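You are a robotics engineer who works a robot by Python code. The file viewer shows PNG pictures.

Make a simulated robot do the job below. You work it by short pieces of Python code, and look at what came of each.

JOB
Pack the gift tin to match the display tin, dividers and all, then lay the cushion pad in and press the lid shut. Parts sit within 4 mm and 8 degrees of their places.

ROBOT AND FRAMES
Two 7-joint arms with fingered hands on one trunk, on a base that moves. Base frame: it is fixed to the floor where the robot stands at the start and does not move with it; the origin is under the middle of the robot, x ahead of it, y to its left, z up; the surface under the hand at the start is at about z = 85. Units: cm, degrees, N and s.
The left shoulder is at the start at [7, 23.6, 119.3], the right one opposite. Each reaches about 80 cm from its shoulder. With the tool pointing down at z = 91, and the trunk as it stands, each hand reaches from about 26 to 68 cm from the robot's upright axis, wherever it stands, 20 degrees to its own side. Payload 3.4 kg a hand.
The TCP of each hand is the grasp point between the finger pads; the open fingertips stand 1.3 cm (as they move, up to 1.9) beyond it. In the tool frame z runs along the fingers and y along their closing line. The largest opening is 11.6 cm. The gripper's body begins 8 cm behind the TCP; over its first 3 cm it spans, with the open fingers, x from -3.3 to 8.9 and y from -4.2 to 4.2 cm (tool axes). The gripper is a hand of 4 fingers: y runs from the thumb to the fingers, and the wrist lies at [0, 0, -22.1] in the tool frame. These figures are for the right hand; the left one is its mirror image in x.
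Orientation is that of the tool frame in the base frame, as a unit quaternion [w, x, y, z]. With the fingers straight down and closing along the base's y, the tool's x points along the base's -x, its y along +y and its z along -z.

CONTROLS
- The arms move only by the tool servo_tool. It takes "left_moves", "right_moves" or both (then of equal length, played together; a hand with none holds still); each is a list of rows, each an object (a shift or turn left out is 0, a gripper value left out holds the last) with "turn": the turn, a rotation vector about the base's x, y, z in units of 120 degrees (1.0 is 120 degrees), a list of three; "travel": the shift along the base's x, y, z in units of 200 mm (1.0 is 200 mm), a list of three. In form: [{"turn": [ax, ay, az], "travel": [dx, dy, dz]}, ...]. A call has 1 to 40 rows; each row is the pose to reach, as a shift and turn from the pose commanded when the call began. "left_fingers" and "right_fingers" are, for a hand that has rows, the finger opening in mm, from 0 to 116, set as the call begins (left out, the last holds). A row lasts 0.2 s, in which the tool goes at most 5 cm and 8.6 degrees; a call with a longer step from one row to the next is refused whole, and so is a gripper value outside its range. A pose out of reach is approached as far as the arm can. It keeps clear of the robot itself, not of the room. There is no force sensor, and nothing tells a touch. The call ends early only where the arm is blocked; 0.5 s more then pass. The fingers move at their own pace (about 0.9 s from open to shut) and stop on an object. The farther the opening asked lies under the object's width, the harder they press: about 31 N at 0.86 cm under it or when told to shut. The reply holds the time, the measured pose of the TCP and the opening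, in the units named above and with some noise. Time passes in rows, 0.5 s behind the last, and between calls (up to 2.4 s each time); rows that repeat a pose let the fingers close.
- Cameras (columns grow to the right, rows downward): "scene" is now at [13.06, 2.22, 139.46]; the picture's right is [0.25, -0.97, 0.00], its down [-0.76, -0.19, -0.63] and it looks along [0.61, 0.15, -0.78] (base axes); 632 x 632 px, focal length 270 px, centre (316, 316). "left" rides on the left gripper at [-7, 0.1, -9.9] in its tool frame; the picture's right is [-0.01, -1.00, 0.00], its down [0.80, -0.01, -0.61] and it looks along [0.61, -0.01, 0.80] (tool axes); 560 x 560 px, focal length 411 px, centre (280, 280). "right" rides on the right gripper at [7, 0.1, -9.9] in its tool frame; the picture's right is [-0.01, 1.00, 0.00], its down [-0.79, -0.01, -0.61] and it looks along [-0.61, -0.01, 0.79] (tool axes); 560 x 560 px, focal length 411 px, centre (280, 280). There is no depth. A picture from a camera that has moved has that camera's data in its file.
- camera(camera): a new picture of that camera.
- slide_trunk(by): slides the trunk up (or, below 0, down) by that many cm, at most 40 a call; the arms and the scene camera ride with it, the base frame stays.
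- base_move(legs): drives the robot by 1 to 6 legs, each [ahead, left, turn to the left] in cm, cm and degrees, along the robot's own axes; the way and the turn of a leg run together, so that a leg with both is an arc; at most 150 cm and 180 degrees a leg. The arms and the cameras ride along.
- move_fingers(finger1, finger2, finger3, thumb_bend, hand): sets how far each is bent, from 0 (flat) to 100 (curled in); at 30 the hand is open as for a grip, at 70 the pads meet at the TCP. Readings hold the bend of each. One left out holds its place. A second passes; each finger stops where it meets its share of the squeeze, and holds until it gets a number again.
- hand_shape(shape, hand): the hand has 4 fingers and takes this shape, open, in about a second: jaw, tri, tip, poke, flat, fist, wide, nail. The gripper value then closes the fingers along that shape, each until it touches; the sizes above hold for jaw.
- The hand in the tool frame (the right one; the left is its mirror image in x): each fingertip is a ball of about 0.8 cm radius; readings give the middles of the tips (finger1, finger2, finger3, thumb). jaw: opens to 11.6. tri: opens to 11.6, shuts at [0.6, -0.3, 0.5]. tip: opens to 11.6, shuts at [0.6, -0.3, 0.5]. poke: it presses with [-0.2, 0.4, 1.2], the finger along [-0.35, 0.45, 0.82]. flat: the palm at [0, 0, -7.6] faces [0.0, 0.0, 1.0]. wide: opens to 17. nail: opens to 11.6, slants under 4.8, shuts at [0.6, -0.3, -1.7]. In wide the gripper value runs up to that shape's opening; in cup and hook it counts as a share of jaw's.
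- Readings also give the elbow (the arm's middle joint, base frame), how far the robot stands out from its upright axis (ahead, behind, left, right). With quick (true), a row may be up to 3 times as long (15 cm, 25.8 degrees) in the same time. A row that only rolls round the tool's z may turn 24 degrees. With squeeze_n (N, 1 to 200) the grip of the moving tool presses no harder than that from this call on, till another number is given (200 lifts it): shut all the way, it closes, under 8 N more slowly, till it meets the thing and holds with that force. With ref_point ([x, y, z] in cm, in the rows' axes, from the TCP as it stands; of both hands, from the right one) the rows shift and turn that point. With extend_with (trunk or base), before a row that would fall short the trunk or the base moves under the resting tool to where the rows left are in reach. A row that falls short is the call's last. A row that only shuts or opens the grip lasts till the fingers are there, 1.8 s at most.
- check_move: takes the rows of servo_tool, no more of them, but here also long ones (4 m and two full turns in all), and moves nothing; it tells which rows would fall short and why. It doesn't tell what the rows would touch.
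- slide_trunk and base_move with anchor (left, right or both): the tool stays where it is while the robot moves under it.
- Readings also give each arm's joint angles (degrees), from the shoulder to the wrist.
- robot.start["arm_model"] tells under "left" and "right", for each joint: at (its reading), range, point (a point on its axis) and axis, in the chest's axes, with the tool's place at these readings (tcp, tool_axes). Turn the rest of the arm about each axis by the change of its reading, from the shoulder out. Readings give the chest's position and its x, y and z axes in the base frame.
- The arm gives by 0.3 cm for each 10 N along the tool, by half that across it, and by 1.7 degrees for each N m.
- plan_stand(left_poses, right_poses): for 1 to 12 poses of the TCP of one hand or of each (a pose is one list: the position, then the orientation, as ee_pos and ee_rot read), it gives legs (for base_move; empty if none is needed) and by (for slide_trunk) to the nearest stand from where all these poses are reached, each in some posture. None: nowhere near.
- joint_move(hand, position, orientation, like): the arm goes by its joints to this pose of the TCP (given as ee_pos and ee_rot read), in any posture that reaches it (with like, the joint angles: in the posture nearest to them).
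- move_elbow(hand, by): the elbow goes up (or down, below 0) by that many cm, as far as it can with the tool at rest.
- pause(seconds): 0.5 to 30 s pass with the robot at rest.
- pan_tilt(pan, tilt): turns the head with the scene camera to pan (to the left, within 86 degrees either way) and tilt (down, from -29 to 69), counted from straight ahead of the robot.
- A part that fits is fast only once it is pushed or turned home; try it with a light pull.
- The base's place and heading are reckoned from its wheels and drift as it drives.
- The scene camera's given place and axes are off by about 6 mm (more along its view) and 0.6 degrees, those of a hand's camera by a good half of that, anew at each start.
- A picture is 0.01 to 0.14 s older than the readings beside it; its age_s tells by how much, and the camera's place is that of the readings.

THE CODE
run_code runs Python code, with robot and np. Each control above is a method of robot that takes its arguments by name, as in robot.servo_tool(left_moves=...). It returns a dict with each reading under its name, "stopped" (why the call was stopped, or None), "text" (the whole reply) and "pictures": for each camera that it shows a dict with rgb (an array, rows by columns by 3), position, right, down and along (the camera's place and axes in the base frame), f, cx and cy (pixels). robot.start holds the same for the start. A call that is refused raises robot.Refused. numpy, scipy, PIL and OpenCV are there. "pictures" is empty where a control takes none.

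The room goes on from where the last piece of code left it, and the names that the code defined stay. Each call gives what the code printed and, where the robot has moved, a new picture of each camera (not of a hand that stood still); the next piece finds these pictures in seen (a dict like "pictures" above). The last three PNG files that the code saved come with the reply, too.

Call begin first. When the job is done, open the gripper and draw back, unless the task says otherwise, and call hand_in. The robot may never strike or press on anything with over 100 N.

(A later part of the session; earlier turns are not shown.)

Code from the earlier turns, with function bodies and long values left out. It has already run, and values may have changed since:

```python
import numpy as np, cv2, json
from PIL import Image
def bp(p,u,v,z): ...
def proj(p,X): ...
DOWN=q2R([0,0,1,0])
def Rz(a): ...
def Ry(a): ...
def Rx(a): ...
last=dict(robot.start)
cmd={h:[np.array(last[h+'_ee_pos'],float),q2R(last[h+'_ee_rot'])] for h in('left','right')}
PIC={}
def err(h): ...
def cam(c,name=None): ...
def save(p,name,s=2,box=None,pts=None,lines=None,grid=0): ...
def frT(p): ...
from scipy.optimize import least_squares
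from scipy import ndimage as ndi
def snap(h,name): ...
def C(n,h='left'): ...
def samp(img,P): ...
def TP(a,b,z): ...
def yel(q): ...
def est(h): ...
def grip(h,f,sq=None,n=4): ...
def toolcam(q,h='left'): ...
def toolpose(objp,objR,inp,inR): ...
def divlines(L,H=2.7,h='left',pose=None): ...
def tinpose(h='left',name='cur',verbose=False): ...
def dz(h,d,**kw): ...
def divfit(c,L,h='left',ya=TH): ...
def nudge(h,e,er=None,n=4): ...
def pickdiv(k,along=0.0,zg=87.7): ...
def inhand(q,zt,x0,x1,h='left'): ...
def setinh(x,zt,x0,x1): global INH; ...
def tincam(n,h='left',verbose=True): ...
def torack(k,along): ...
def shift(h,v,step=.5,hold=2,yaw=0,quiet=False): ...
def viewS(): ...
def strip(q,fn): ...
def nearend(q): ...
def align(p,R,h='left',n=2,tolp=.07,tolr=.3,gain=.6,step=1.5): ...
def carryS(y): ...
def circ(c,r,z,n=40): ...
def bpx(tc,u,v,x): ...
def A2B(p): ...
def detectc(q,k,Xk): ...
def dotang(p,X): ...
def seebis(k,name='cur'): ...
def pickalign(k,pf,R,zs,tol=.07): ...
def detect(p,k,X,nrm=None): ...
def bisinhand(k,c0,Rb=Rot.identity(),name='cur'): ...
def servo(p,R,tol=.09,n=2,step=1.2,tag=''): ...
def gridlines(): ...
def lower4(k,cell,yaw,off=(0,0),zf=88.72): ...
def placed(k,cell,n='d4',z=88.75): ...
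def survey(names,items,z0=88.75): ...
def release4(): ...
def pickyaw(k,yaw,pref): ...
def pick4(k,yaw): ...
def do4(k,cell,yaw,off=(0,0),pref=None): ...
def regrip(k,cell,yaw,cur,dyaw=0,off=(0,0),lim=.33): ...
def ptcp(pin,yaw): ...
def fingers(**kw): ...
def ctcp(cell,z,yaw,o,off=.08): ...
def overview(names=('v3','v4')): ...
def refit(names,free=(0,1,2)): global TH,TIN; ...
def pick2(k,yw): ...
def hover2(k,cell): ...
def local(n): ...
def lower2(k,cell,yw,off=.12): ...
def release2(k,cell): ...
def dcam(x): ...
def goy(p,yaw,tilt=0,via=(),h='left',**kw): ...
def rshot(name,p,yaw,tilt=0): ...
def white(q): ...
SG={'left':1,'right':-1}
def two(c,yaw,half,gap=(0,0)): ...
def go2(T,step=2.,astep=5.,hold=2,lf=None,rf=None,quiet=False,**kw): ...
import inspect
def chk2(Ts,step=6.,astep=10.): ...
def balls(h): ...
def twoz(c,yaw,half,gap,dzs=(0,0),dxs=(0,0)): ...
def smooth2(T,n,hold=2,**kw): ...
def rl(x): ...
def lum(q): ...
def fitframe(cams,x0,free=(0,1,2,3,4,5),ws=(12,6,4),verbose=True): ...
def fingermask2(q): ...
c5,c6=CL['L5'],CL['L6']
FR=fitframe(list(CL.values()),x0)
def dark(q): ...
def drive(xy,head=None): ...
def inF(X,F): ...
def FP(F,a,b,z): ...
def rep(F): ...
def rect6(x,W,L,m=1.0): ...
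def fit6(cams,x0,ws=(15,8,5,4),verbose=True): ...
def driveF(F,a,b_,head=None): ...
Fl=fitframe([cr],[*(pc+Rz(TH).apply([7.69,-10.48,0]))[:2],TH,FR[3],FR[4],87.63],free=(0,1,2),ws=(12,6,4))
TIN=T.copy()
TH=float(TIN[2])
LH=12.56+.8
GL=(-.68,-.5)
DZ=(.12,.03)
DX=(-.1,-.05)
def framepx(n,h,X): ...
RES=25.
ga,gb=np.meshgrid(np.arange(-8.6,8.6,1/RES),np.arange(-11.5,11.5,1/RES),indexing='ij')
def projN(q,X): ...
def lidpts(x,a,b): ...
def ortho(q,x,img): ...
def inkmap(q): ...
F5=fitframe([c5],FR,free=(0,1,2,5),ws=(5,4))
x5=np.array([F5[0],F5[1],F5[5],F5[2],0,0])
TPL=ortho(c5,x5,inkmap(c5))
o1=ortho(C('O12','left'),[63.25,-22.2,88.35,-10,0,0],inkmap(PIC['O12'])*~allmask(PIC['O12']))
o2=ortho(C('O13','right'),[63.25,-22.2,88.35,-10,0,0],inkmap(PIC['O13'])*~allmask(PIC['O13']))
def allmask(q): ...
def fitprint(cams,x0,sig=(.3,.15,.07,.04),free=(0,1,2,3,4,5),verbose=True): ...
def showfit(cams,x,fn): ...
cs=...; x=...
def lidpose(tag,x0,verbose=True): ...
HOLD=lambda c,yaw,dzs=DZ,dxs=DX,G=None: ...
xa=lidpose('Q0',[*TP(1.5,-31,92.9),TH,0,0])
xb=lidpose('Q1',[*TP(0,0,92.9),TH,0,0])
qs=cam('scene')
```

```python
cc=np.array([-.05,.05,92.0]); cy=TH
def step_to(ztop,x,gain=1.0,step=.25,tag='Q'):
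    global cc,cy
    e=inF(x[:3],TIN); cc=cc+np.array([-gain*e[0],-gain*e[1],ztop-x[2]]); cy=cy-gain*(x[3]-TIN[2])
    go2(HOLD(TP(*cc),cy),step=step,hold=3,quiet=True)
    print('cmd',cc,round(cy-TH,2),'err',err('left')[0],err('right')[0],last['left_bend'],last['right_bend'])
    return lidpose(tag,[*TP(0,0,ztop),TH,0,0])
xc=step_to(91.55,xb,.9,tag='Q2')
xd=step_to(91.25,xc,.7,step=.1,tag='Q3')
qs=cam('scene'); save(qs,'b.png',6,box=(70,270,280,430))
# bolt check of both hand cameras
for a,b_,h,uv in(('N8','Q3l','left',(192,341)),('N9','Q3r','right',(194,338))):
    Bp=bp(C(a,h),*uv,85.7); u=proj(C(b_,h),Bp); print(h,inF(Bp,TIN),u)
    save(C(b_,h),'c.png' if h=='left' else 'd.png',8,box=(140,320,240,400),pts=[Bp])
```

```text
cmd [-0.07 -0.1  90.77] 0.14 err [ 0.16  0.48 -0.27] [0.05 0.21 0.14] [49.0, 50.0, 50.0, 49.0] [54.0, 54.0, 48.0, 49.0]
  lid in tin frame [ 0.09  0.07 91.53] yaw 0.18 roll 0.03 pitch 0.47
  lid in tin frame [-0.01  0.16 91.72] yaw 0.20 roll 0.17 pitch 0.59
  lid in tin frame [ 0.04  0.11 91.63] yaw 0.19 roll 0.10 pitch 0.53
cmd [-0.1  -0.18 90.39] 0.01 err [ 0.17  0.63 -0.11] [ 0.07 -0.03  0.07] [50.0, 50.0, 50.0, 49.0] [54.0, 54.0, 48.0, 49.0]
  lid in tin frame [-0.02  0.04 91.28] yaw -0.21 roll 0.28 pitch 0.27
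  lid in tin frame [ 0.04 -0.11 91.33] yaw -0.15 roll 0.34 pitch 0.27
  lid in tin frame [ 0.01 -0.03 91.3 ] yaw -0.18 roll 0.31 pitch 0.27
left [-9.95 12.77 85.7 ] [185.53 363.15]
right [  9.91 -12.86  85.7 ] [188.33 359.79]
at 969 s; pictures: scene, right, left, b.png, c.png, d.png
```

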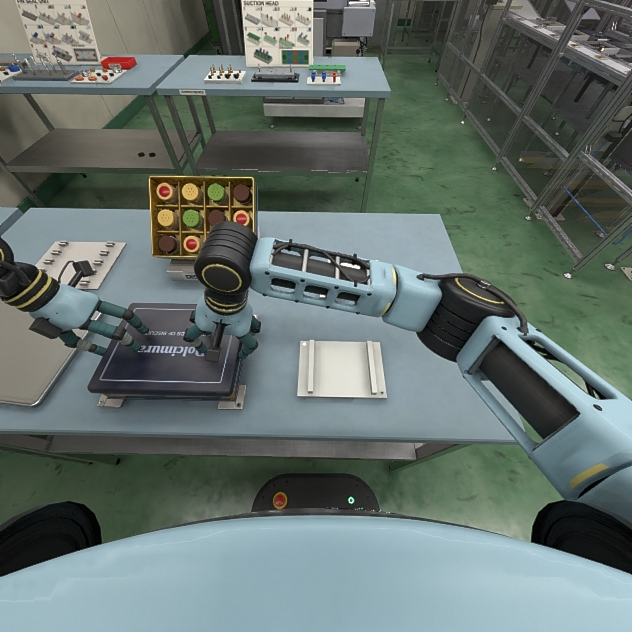

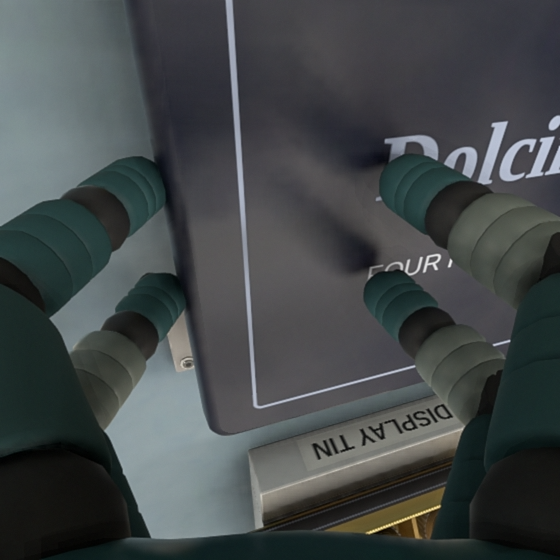

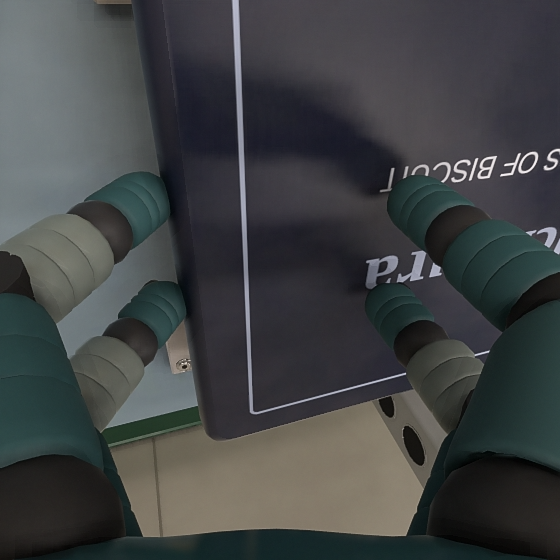

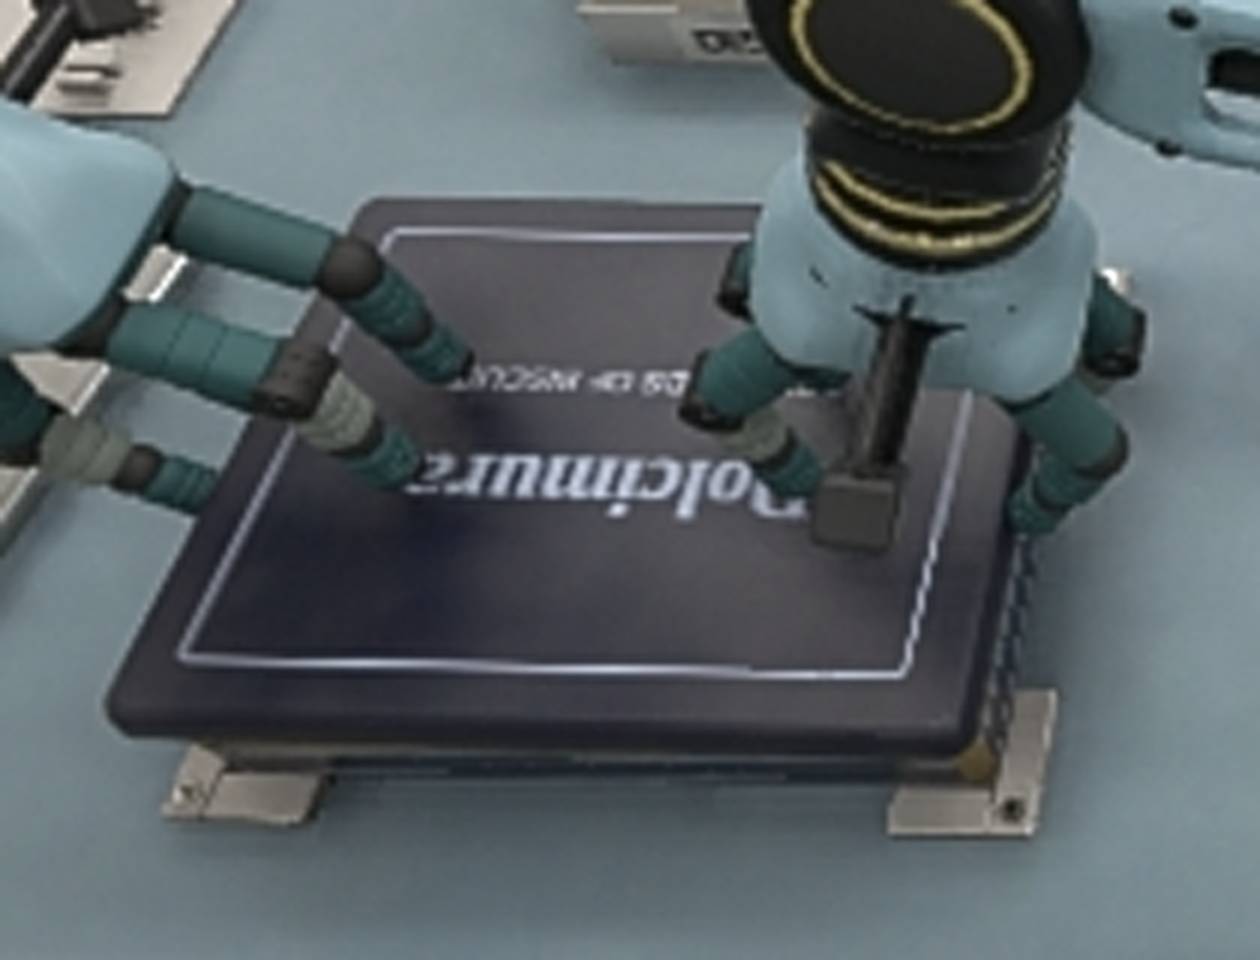

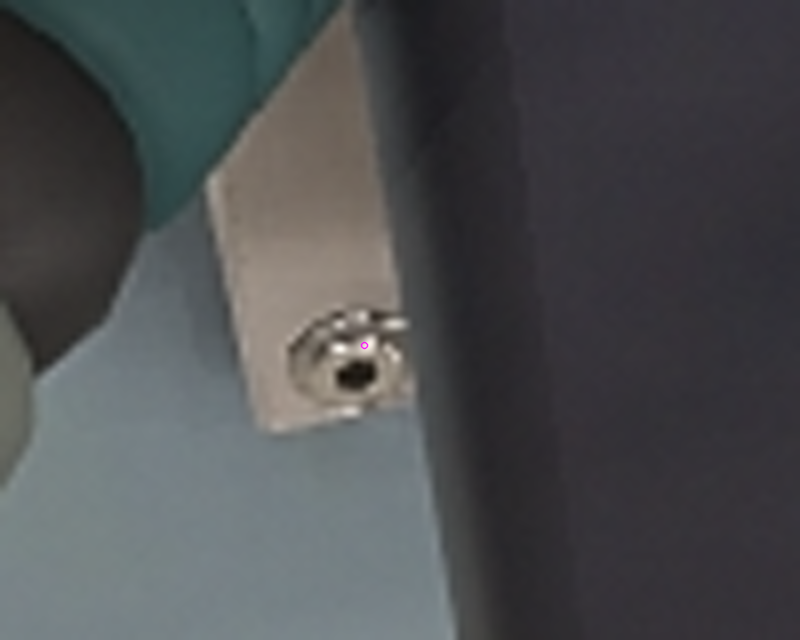

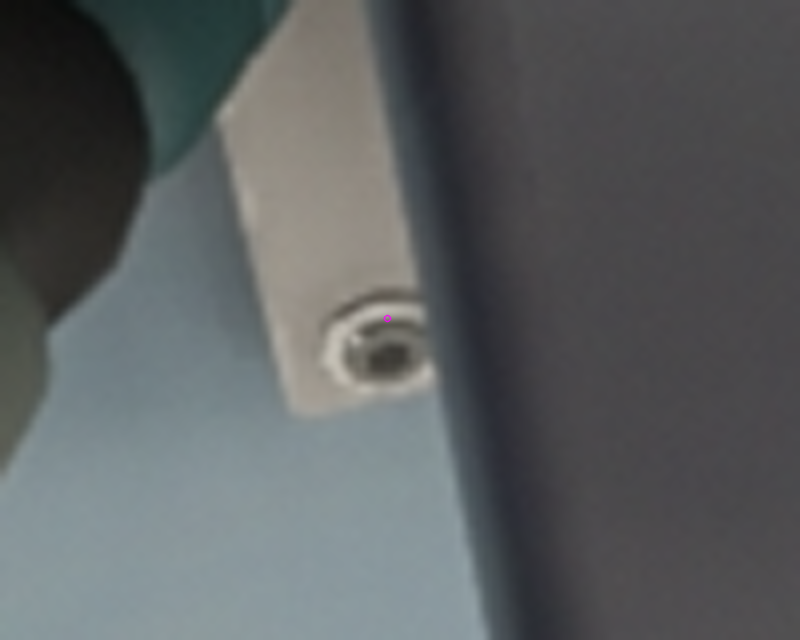

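```python
xe=step_to(90.6,xd,.5,step=.12,tag='Q4'); rep(TIN)
for n,h,X in[('Q3l','left',xd),('Q4l','left',xe),('Q3r','right',xd),('Q4r','right',xe)]: print(n,framepx(n,h,X))
qs=cam('scene'); save(qs,'b.png',6,box=(70,270,280,430))
```

```text
cmd [-0.1  -0.16 89.69] 0.1 err [ 0.35  0.46 -0.12] [ 0.1   0.   -0.13] [50.0, 50.0, 50.0, 49.0] [54.0, 54.0, 48.0, 49.0]
  lid in tin frame [ 0.11  0.07 90.49] yaw -0.12 roll 0.27 pitch 0.74
  lid in tin frame [ 0.03 -0.01 90.52] yaw -0.08 roll 0.43 pitch 0.75
  lid in tin frame [ 0.07  0.03 90.51] yaw -0.10 roll 0.35 pitch 0.75
left [[1.92, 13.12, 89.66], [-1.88, 13.23, 89.7], [-1.89, 6.01, 91.85], [1.99, 5.93, 91.99]] [50.0, 50.0, 50.0, 49.0]
right [[-2.02, -6.37, 91.75], [1.82, -6.27, 91.76], [1.85, -13.14, 89.59], [-2.01, -13.09, 89.57]] [54.0, 54.0, 48.0, 49.0]
Q3l [251.7 414.6]
Q4l [250.9 414.9]
Q3r [255.7 408.7]
Q4r [255.8 407.3]
at 971 s; pictures: scene, right, left, b.png
```

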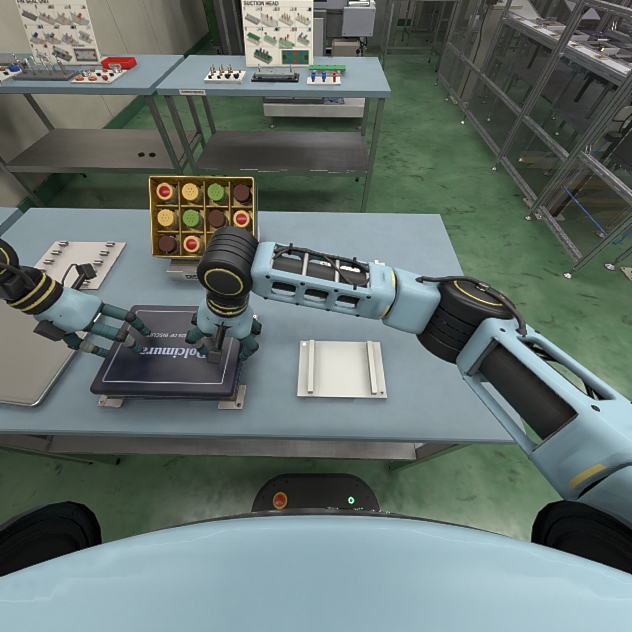

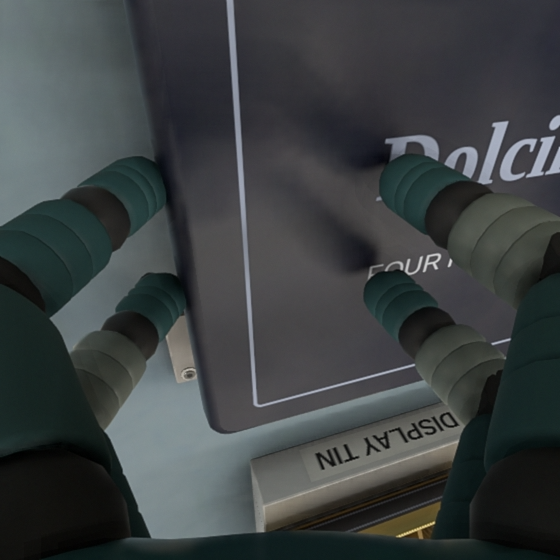

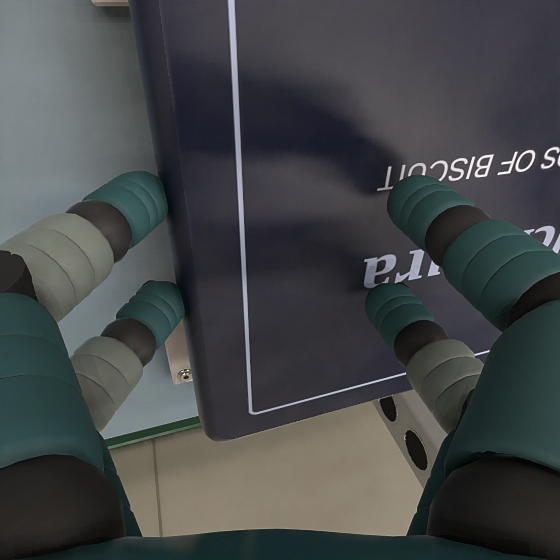

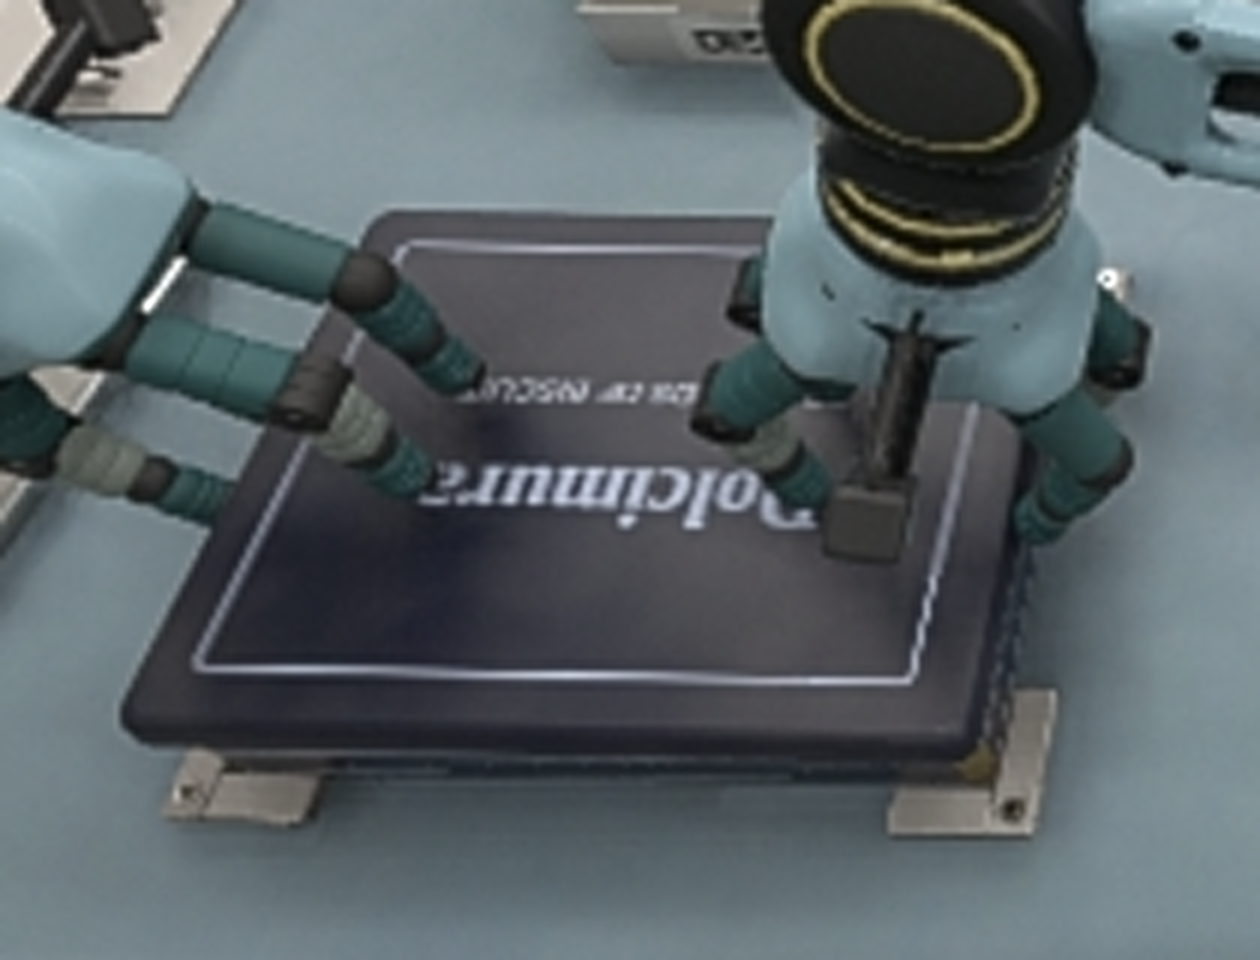

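```python
xf=step_to(90.0,xe,.4,step=.1,tag='Q5'); rep(TIN)
for n,h,X in[('Q5l','left',xf),('Q5r','right',xf)]: print(n,framepx(n,h,X))
qs=cam('scene'); save(qs,'b.png',6,box=(70,270,280,430))
```

```text
cmd [-0.13 -0.17 89.18] 0.14 err [ 0.24  0.48 -0.23] [0.13 0.09 0.06] [50.0, 50.0, 50.0, 49.0] [54.0, 54.0, 48.0, 49.0]
  lid in tin frame [ 0.01  0.01 89.97] yaw 0.06 roll -0.13 pitch -0.01
  lid in tin frame [-0.05  0.03 90.05] yaw 0.24 roll 0.04 pitch 0.06
  lid in tin frame [-0.02  0.02 90.01] yaw 0.15 roll -0.04 pitch 0.03
left [[1.78, 13.04, 89.03], [-2.06, 13.05, 89.04], [-2.03, 5.93, 91.23], [1.85, 5.85, 91.36]] [50.0, 50.0, 50.0, 49.0]
right [[-2.01, -6.34, 91.35], [1.83, -6.22, 91.36], [1.87, -13.09, 89.18], [-1.99, -13.05, 89.16]] [54.0, 54.0, 48.0, 49.0]
Q5l [250.6 413.3]
Q5r [257.1 408.8]
at 973 s; pictures: scene, right, left, b.png
```

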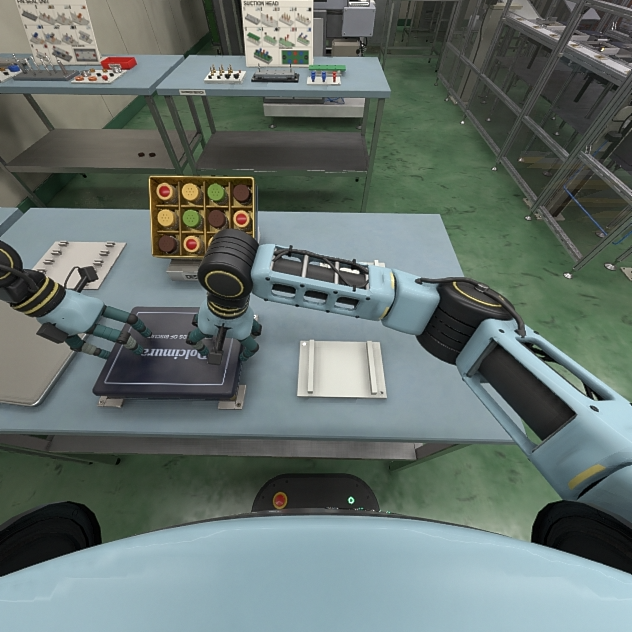

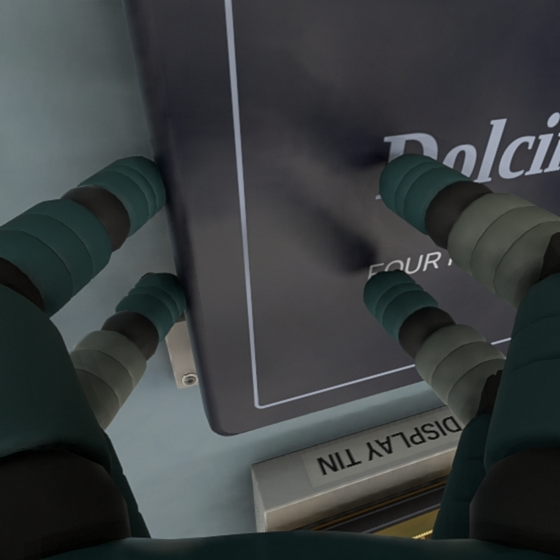

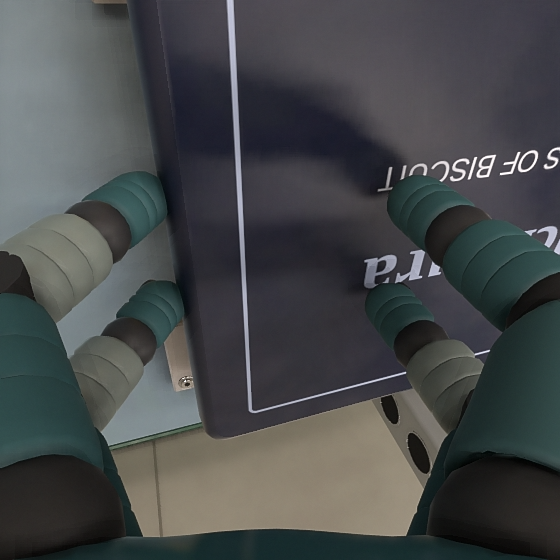

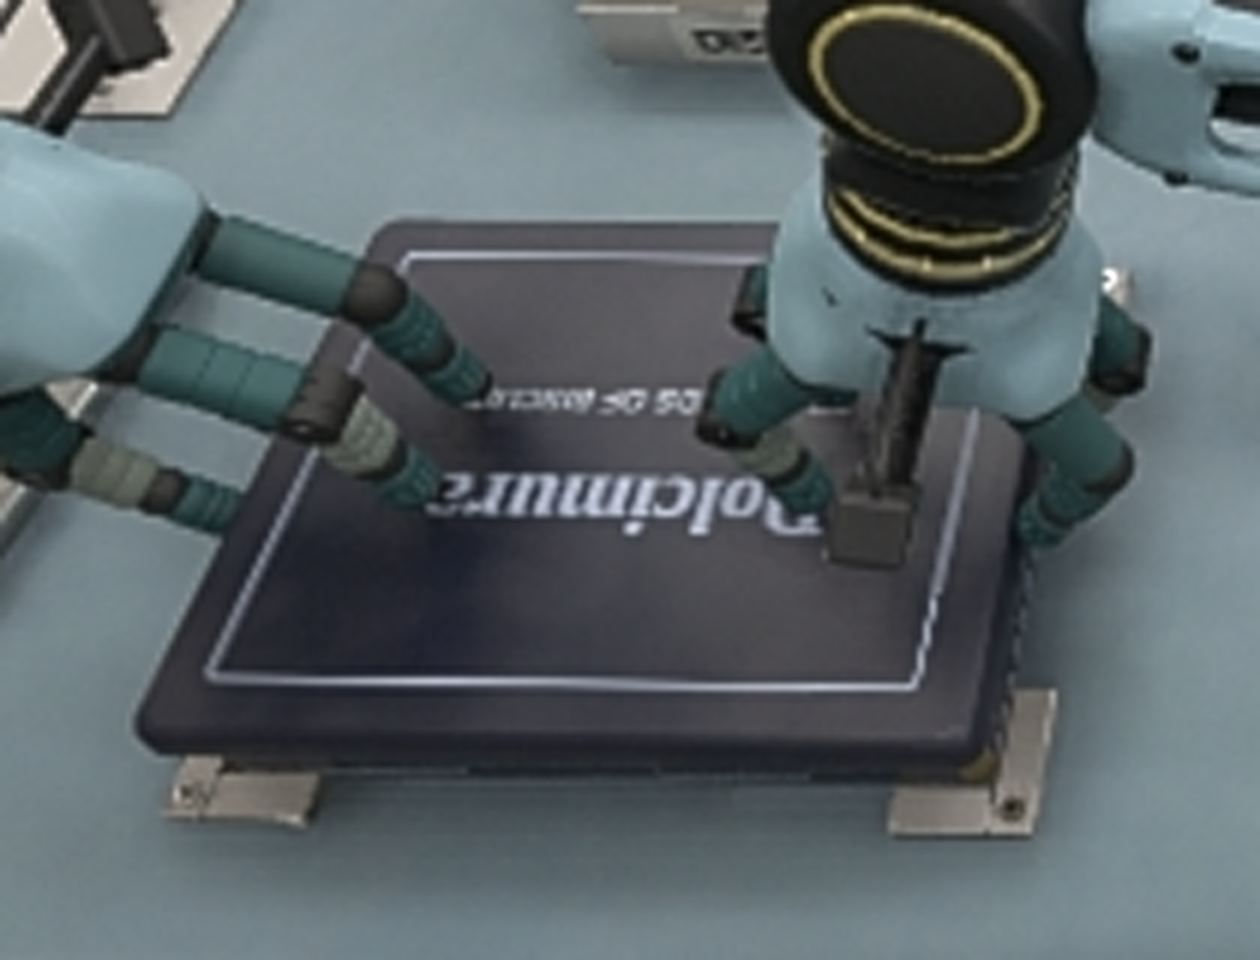

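```python
xg=step_to(89.7,xf,0,step=.1,tag='Q6')
go2(twoz(TP(cc[0],cc[1]+.12,cc[2]+.1),cy,LH,(.6,.7),dxs=DX,dzs=DZ),step=.2,hold=3,quiet=True)
xh=lidpose('Q7',xg); rep(TIN)
go2(twoz(TP(0,0,96),TH,LH,(.6,.7)),step=1.5,hold=3)
xi=lidpose('Q8',xh)
qs=cam('scene','SL0'); save(qs,'b.png',6,box=(70,270,280,430))
```

```text
cmd [-0.13 -0.17 88.87] 0.14 err [ 0.13  0.55 -0.04] [ 0.05 -0.03  0.26] [50.0, 50.0, 50.0, 49.0] [54.0, 54.0, 49.0, 49.0]
  lid in tin frame [-0.02  0.05 89.97] yaw 0.18 roll -0.03 pitch -0.14
  lid in tin frame [-0.11  0.04 90.12] yaw 0.30 roll 0.10 pitch -0.04
  lid in tin frame [-0.07  0.04 90.05] yaw 0.24 roll 0.03 pitch -0.09
  lid in tin frame [-0.02  0.07 90.05] yaw 0.11 roll -0.03 pitch -0.08
  lid in tin frame [-0.1   0.08 90.14] yaw 0.30 roll 0.09 pitch 0.06
  lid in tin frame [-0.06  0.07 90.09] yaw 0.21 roll 0.03 pitch -0.01
left [[1.8, 14.06, 88.93], [-2.04, 14.06, 89.02], [-2.03, 6.94, 91.12], [1.84, 6.85, 91.26]] [50.0, 50.0, 50.0, 49.0]
right [[-2.19, -6.98, 91.36], [1.59, -6.95, 91.38], [1.71, -13.89, 88.97], [-2.16, -14.13, 88.81]] [50.0, 50.0, 50.0, 50.0]
left t 979.2 pos [51.35 27.68 97.33] err [-0.01  0.32 -0.26] [ 0.09 -0.1  -0.13] open 5.89 J [94.8, 92.2, -89.8, 109.9, -71.4, 89.3, -72.8]
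right t 979.2 pos [47.85  6.64 97.56] err [ 0.15  0.13 -0.03] [ 0.   -0.14 -0.17] open 5.85 J [74.8, -3.4, -70.9, 88.8, 73.9, -90.9, -1.8]
  lid in tin frame [-0.1   0.19 89.98] yaw 0.13 roll 0.04 pitch -0.07
  lid in tin frame [-0.07  0.12 90.13] yaw 0.27 roll 0.15 pitch -0.03
  lid in tin frame [-0.09  0.15 90.05] yaw 0.20 roll 0.10 pitch -0.05
at 979 s; pictures: scene, right, left, b.png
```

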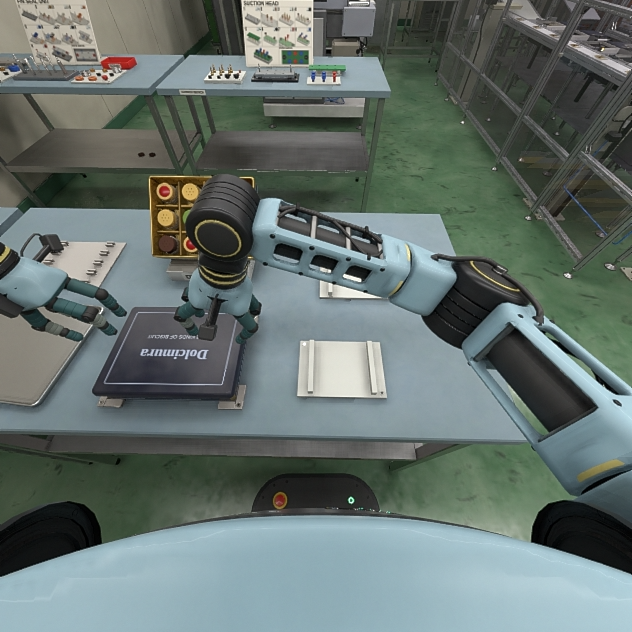

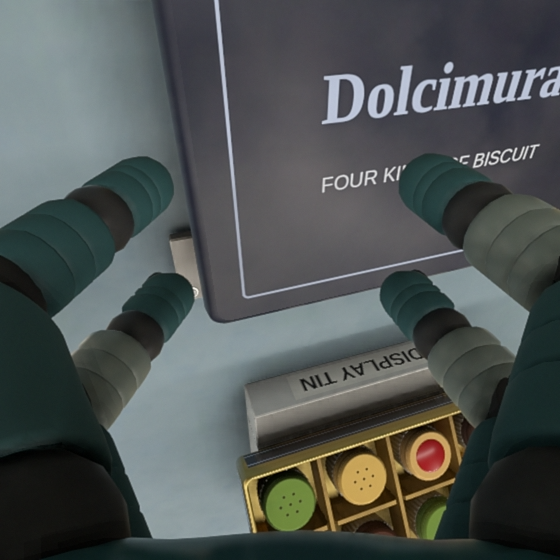

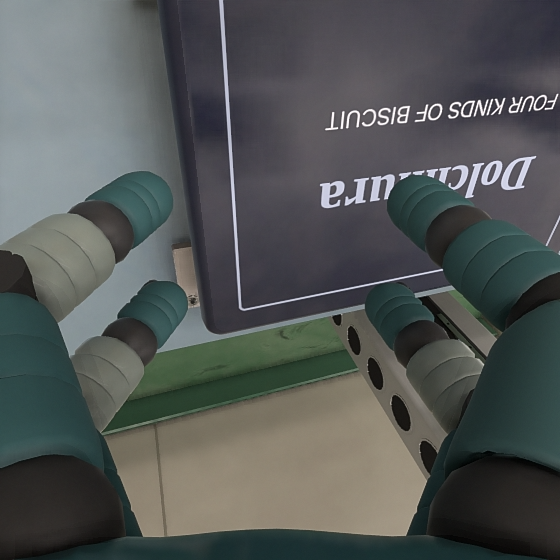

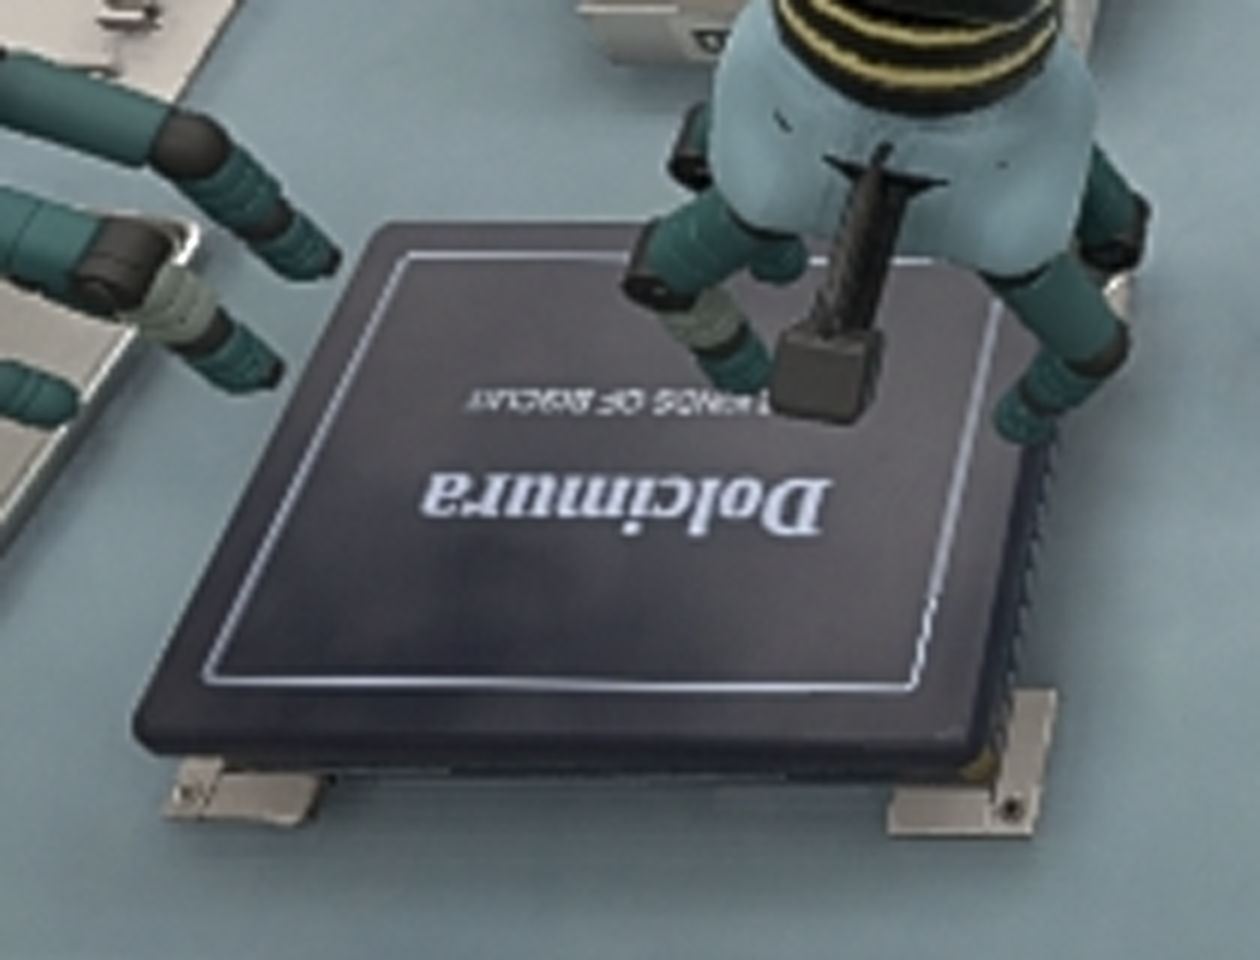

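```python
def press_pose(z,y=7.0,x=0.0): return {h:(TP(x,SG[h]*y,z),Rz(TH)*DOWN) for h in('left','right')}
go2(press_pose(96,8),step=2,hold=4,lf=10,rf=10)
print(last['left_fingertips'],last['right_fingertips'])
go2(press_pose(92.2),step=1,hold=4)
def dzs(): return {h:round(float(est(h)[0][2]-cmd[h][0][2]),2) for h in('left','right')}
e0=dzs(); print('free',e0); xj=lidpose('R0',xi)
for z in (91.3,90.9,90.55):
    go2(press_pose(z),step=.15,hold=3,quiet=True,tol=(1.6,4)); e=dzs()
    print(z,e,'N',{h:round((e[h]-e0[h])/.03) for h in e},last['left_bend'],last['right_bend'],[round(np.mean([t[2] for t in last[h+'_fingertips']]),2) for h in e])
    xj=lidpose('R1',xj)
qs=cam('scene'); save(qs,'b.png',6,box=(70,270,280,430))
```

```text
left t 981.0 pos [51.06 24.96 95.84] err [ 0.14  0.1  -0.16] [ 0.    0.   -0.02] open 0.98 J [93.4, 85.2, -89.8, 121.3, -88.0, 92.8, -55.0]
right t 981.0 pos [48.13  9.06 96.  ] err [-0.03 -0.04  0.  ] [-0.01 -0.11 -0.02] open 0.98 J [84.1, -22.5, -79.2, 61.4, 78.6, -98.5, -6.4]
[[-1.93, 1.32, 0.4], [1.77, 1.31, 0.56], [1.91, -1.27, 0.46], [-1.91, -1.3, 0.52]] [[1.84, 1.39, 0.5], [-1.91, 1.39, 0.53], [-1.89, -1.17, 0.4], [1.92, -1.25, 0.49]]
Traceback (most recent call last):
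  File "code138", line 4, in <module>
    go2(press_pose(92.2),step=1,hold=4)
    ~~~^^^^^^^^^^^^^^^^^^^^^^^^^^^^^^^^
  File "code88", line 16, in go2
    r=play(L=rows['left']+[rows['left'][-1]]*hold,Rr=rows['right']+[rows['right'][-1]]*hold,lf=lf,rf=rf,**kw)
  File "code13", line 17, in play
    if 'every row is in reach' not in c['text']: raise MoveErr(c['text'])
                                                 ^^^^^^^^^^^^^^^^^^^^^^^^
MoveErr: right hand would fall short: row 3, 4, 5, 6, 7, 8 (row 3: joint 2 at its end (1 is at the shoulder); short by 0.5 cm and 0.0 degrees; no clear posture reaches the last pose from here; it does with the base 10.0 cm ahead and 0.0 to the left; it does with the tool turned by [12.0, 9.0, 0.0] degrees about the base axes; with extend_with the robot looks for a place from which the rows are in reach)
left fingertips at the last pose, as now bent (base frame): [[52.9, 25.0, 91.6], [49.2, 25.6, 91.5], [48.8, 23.2, 91.6], [52.5, 22.4, 91.5]]
right fingertips at the last pose, as now bent (base frame): [[46.7, 11.7, 91.7], [50.5, 11.1, 91.7], [50.0, 8.6, 91.8], [46.3, 9.2, 91.7]]
at 981 s; pictures: scene, right, left
```

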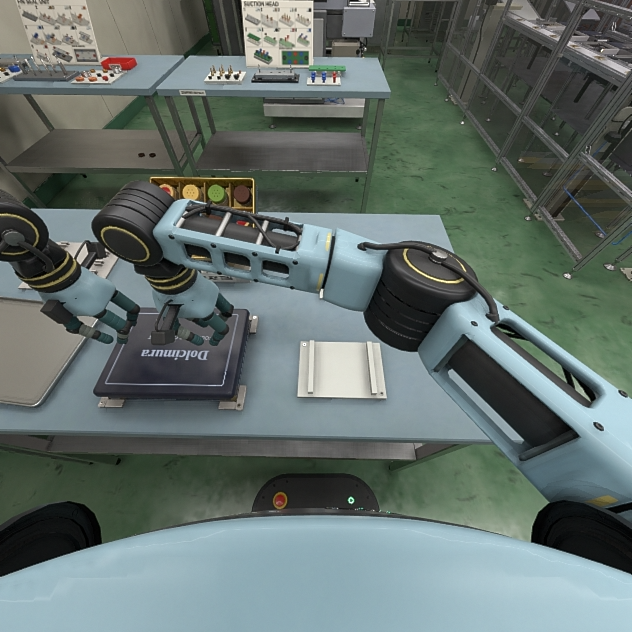

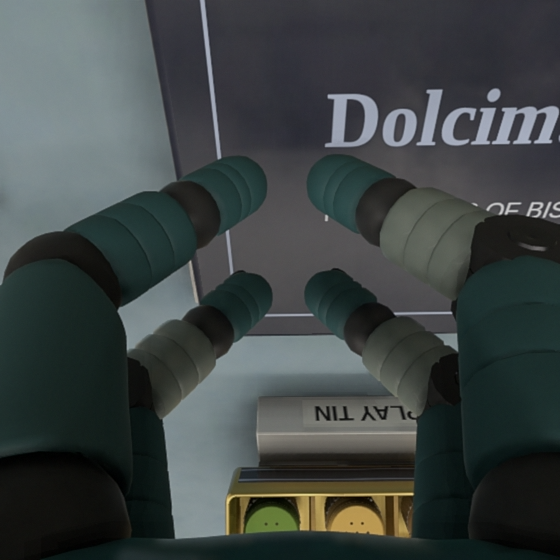

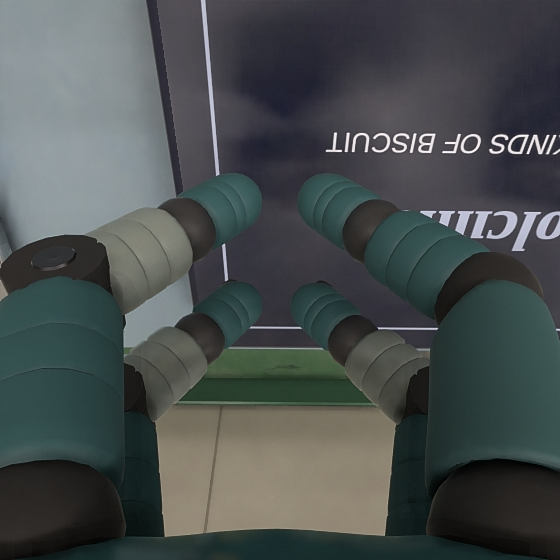

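```python
go2({h:(TP(-2,-24+SG[h]*9,102),Rz(TH)*DOWN) for h in('left','right')},step=3,hold=1)
driveF(TIN,-41,-2)
print(inF(cmd['left'][0],TIN),inF(cmd['right'][0],TIN))
go2(press_pose(97,8),step=2,hold=4)
xk=lidpose('R0',xi)
qs=cam('scene'); save(qs,'b.png',4,box=(200,220,450,430))
```

```text
left t 984.1 pos [ 45.28   2.94 101.95] err [ 0.3   0.38 -0.05] [-0.01 -0.11 -0.02] open 0.91 J [101.7, 46.6, -85.9, 124.7, -76.3, 95.6, -12.1]
right t 984.1 pos [ 41.86 -15.27 102.04] err [-0.   -0.1   0.04] [ 0.1  -0.12 -0.02] open 0.98 J [92.7, 31.6, -77.3, 118.9, 98.7, -101.1, -0.5]
[8.76, 22.25, -9.2] None
at [-41.08  -1.87   0.  ] 0.7617035811247312 None
[ -5.13  10.72 101.9 ] [ -5.29  -7.53 101.99]
left t 988.3 pos [50.98 24.91 97.06] err [0.06 0.05 0.06] [-0.01 -0.11  0.21] open 0.91 J [96.0, 37.9, -90.6, 112.7, -84.7, 91.0, -15.8]
right t 988.3 pos [48.19  9.11 96.94] err [ 0.03  0.01 -0.06] [ 0.    0.   -0.25] open 0.98 J [87.7, 31.3, -81.9, 110.0, 90.2, -96.9, -10.3]
  lid in tin frame [-0.06  0.29 90.05] yaw 0.04 roll 0.02 pitch -0.04
  lid in tin frame [-0.11  0.3  90.06] yaw 0.17 roll 0.12 pitch 0.11
  lid in tin frame [-0.08  0.3  90.06] yaw 0.10 roll 0.07 pitch 0.03
at 988 s; pictures: scene, right, left, b.png
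```

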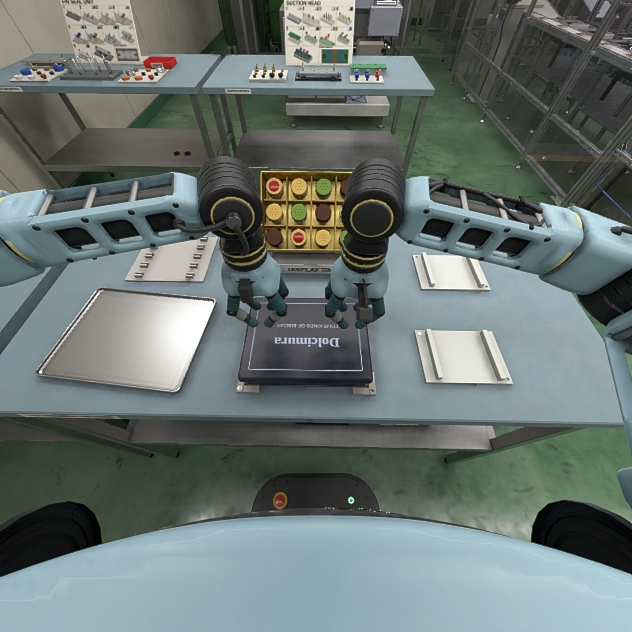

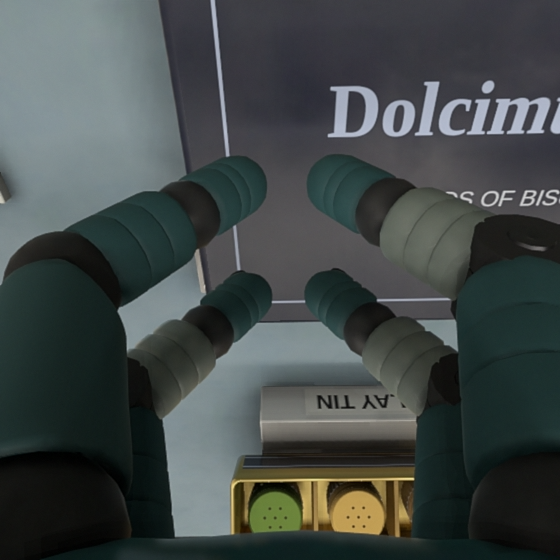

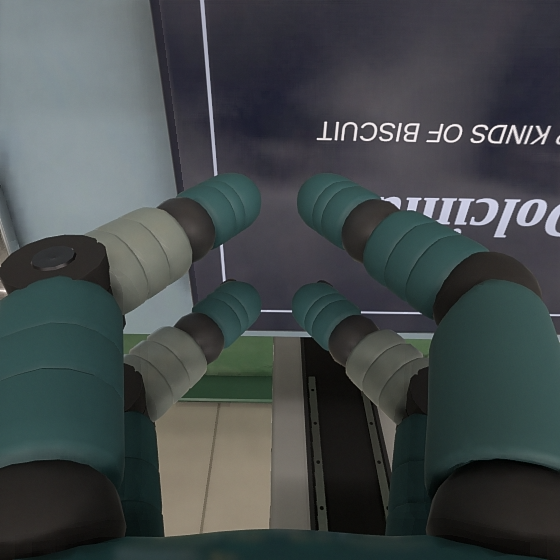

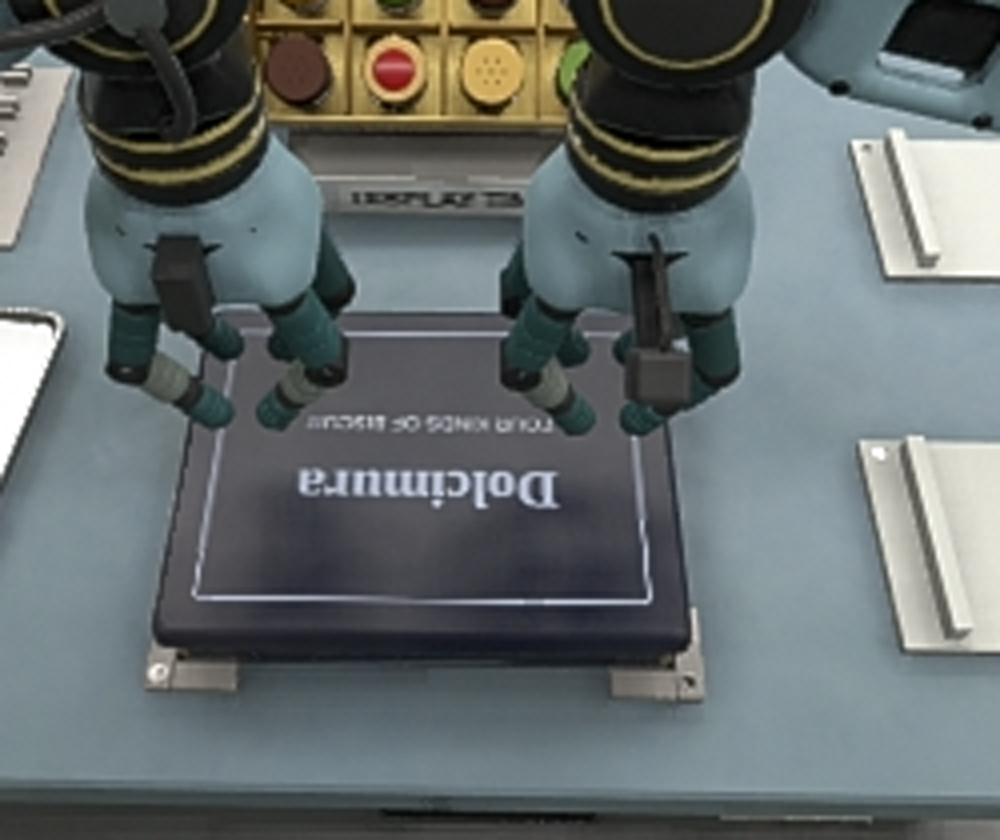

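```python
TIN[:2]=TP(0,.17,0)[:2]
go2(press_pose(92.2),step=1.2,hold=4)
def dzs(): return {h:round(float(est(h)[0][2]-cmd[h][0][2]),2) for h in('left','right')}
e0=dzs(); print('free',e0); xj=lidpose('R0',xk); cam('scene','SP0')
for z in (91.2,90.85,90.55):
    go2(press_pose(z),step=.15,hold=3,quiet=True,tol=(1.6,4)); e=dzs()
    print(z,e,'N',{h:round((e[h]-e0[h])/.03) for h in e},last['left_bend'],last['right_bend'],[round(np.mean([t[2] for t in last[h+'_fingertips']]),2) for h in e])
    xj=lidpose('R1',xj)
qs=cam('scene','SP1'); save(qs,'b.png',4,box=(200,220,450,430))
```

```text
left t 990.2 pos [50.97 24.03 92.16] err [ 0.19 -0.02 -0.04] [-0.01 -0.11  0.09] open 0.91 J [91.3, 36.1, -94.1, 111.9, -90.5, 86.4, -14.8]
right t 990.2 pos [48.3  10.36 92.16] err [-0.06  0.1  -0.04] [ 0.    0.   -0.25] open 0.98 J [83.1, 29.3, -85.7, 108.7, 84.3, -92.6, -9.8]
free {'left': -0.01, 'right': -0.03}
  lid in tin frame [ 0.03  0.12 89.96] yaw -0.01 roll -0.08 pitch -0.10
  lid in tin frame [-0.15  0.16 90.07] yaw 0.17 roll 0.02 pitch 0.15
  lid in tin frame [-0.06  0.14 90.02] yaw 0.08 roll -0.03 pitch 0.02
91.2 {'left': 0.2, 'right': 0.17} N {'left': 7, 'right': 7} [67.0, 67.0, 67.0, 67.0] [67.0, 66.0, 67.0, 66.0] [np.float64(0.48), np.float64(0.48)]
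  lid in tin frame [ 0.03  0.11 90.03] yaw -0.03 roll -0.07 pitch -0.09
  lid in tin frame [ 0.    0.08 90.06] yaw 0.10 roll 0.03 pitch 0.11
  lid in tin frame [ 0.01  0.1  90.05] yaw 0.03 roll -0.02 pitch 0.01
90.85 {'left': 0.37, 'right': 0.48} N {'left': 13, 'right': 17} [69.0, 69.0, 69.0, 67.0] [66.0, 67.0, 67.0, 67.0] [np.float64(0.42), np.float64(0.5)]
  lid in tin frame [-0.06  0.07 89.97] yaw -0.08 roll -0.05 pitch 0.00
  lid in tin frame [-0.05  0.07 90.03] yaw 0.07 roll 0.02 pitch 0.07
  lid in tin frame [-0.06  0.07 90.  ] yaw -0.00 roll -0.01 pitch 0.03
90.55 {'left': 0.86, 'right': 0.82} N {'left': 29, 'right': 28} [65.0, 67.0, 67.0, 67.0] [67.0, 67.0, 67.0, 66.0] [np.float64(0.49), np.float64(0.45)]
  lid in tin frame [-0.04  0.08 90.08] yaw 0.03 roll -0.14 pitch -0.07
  lid in tin frame [-0.09  0.06 90.08] yaw 0.04 roll 0.03 pitch 0.10
  lid in tin frame [-0.07  0.07 90.08] yaw 0.03 roll -0.05 pitch 0.01
at 996 s; pictures: scene, right, left, b.png
```

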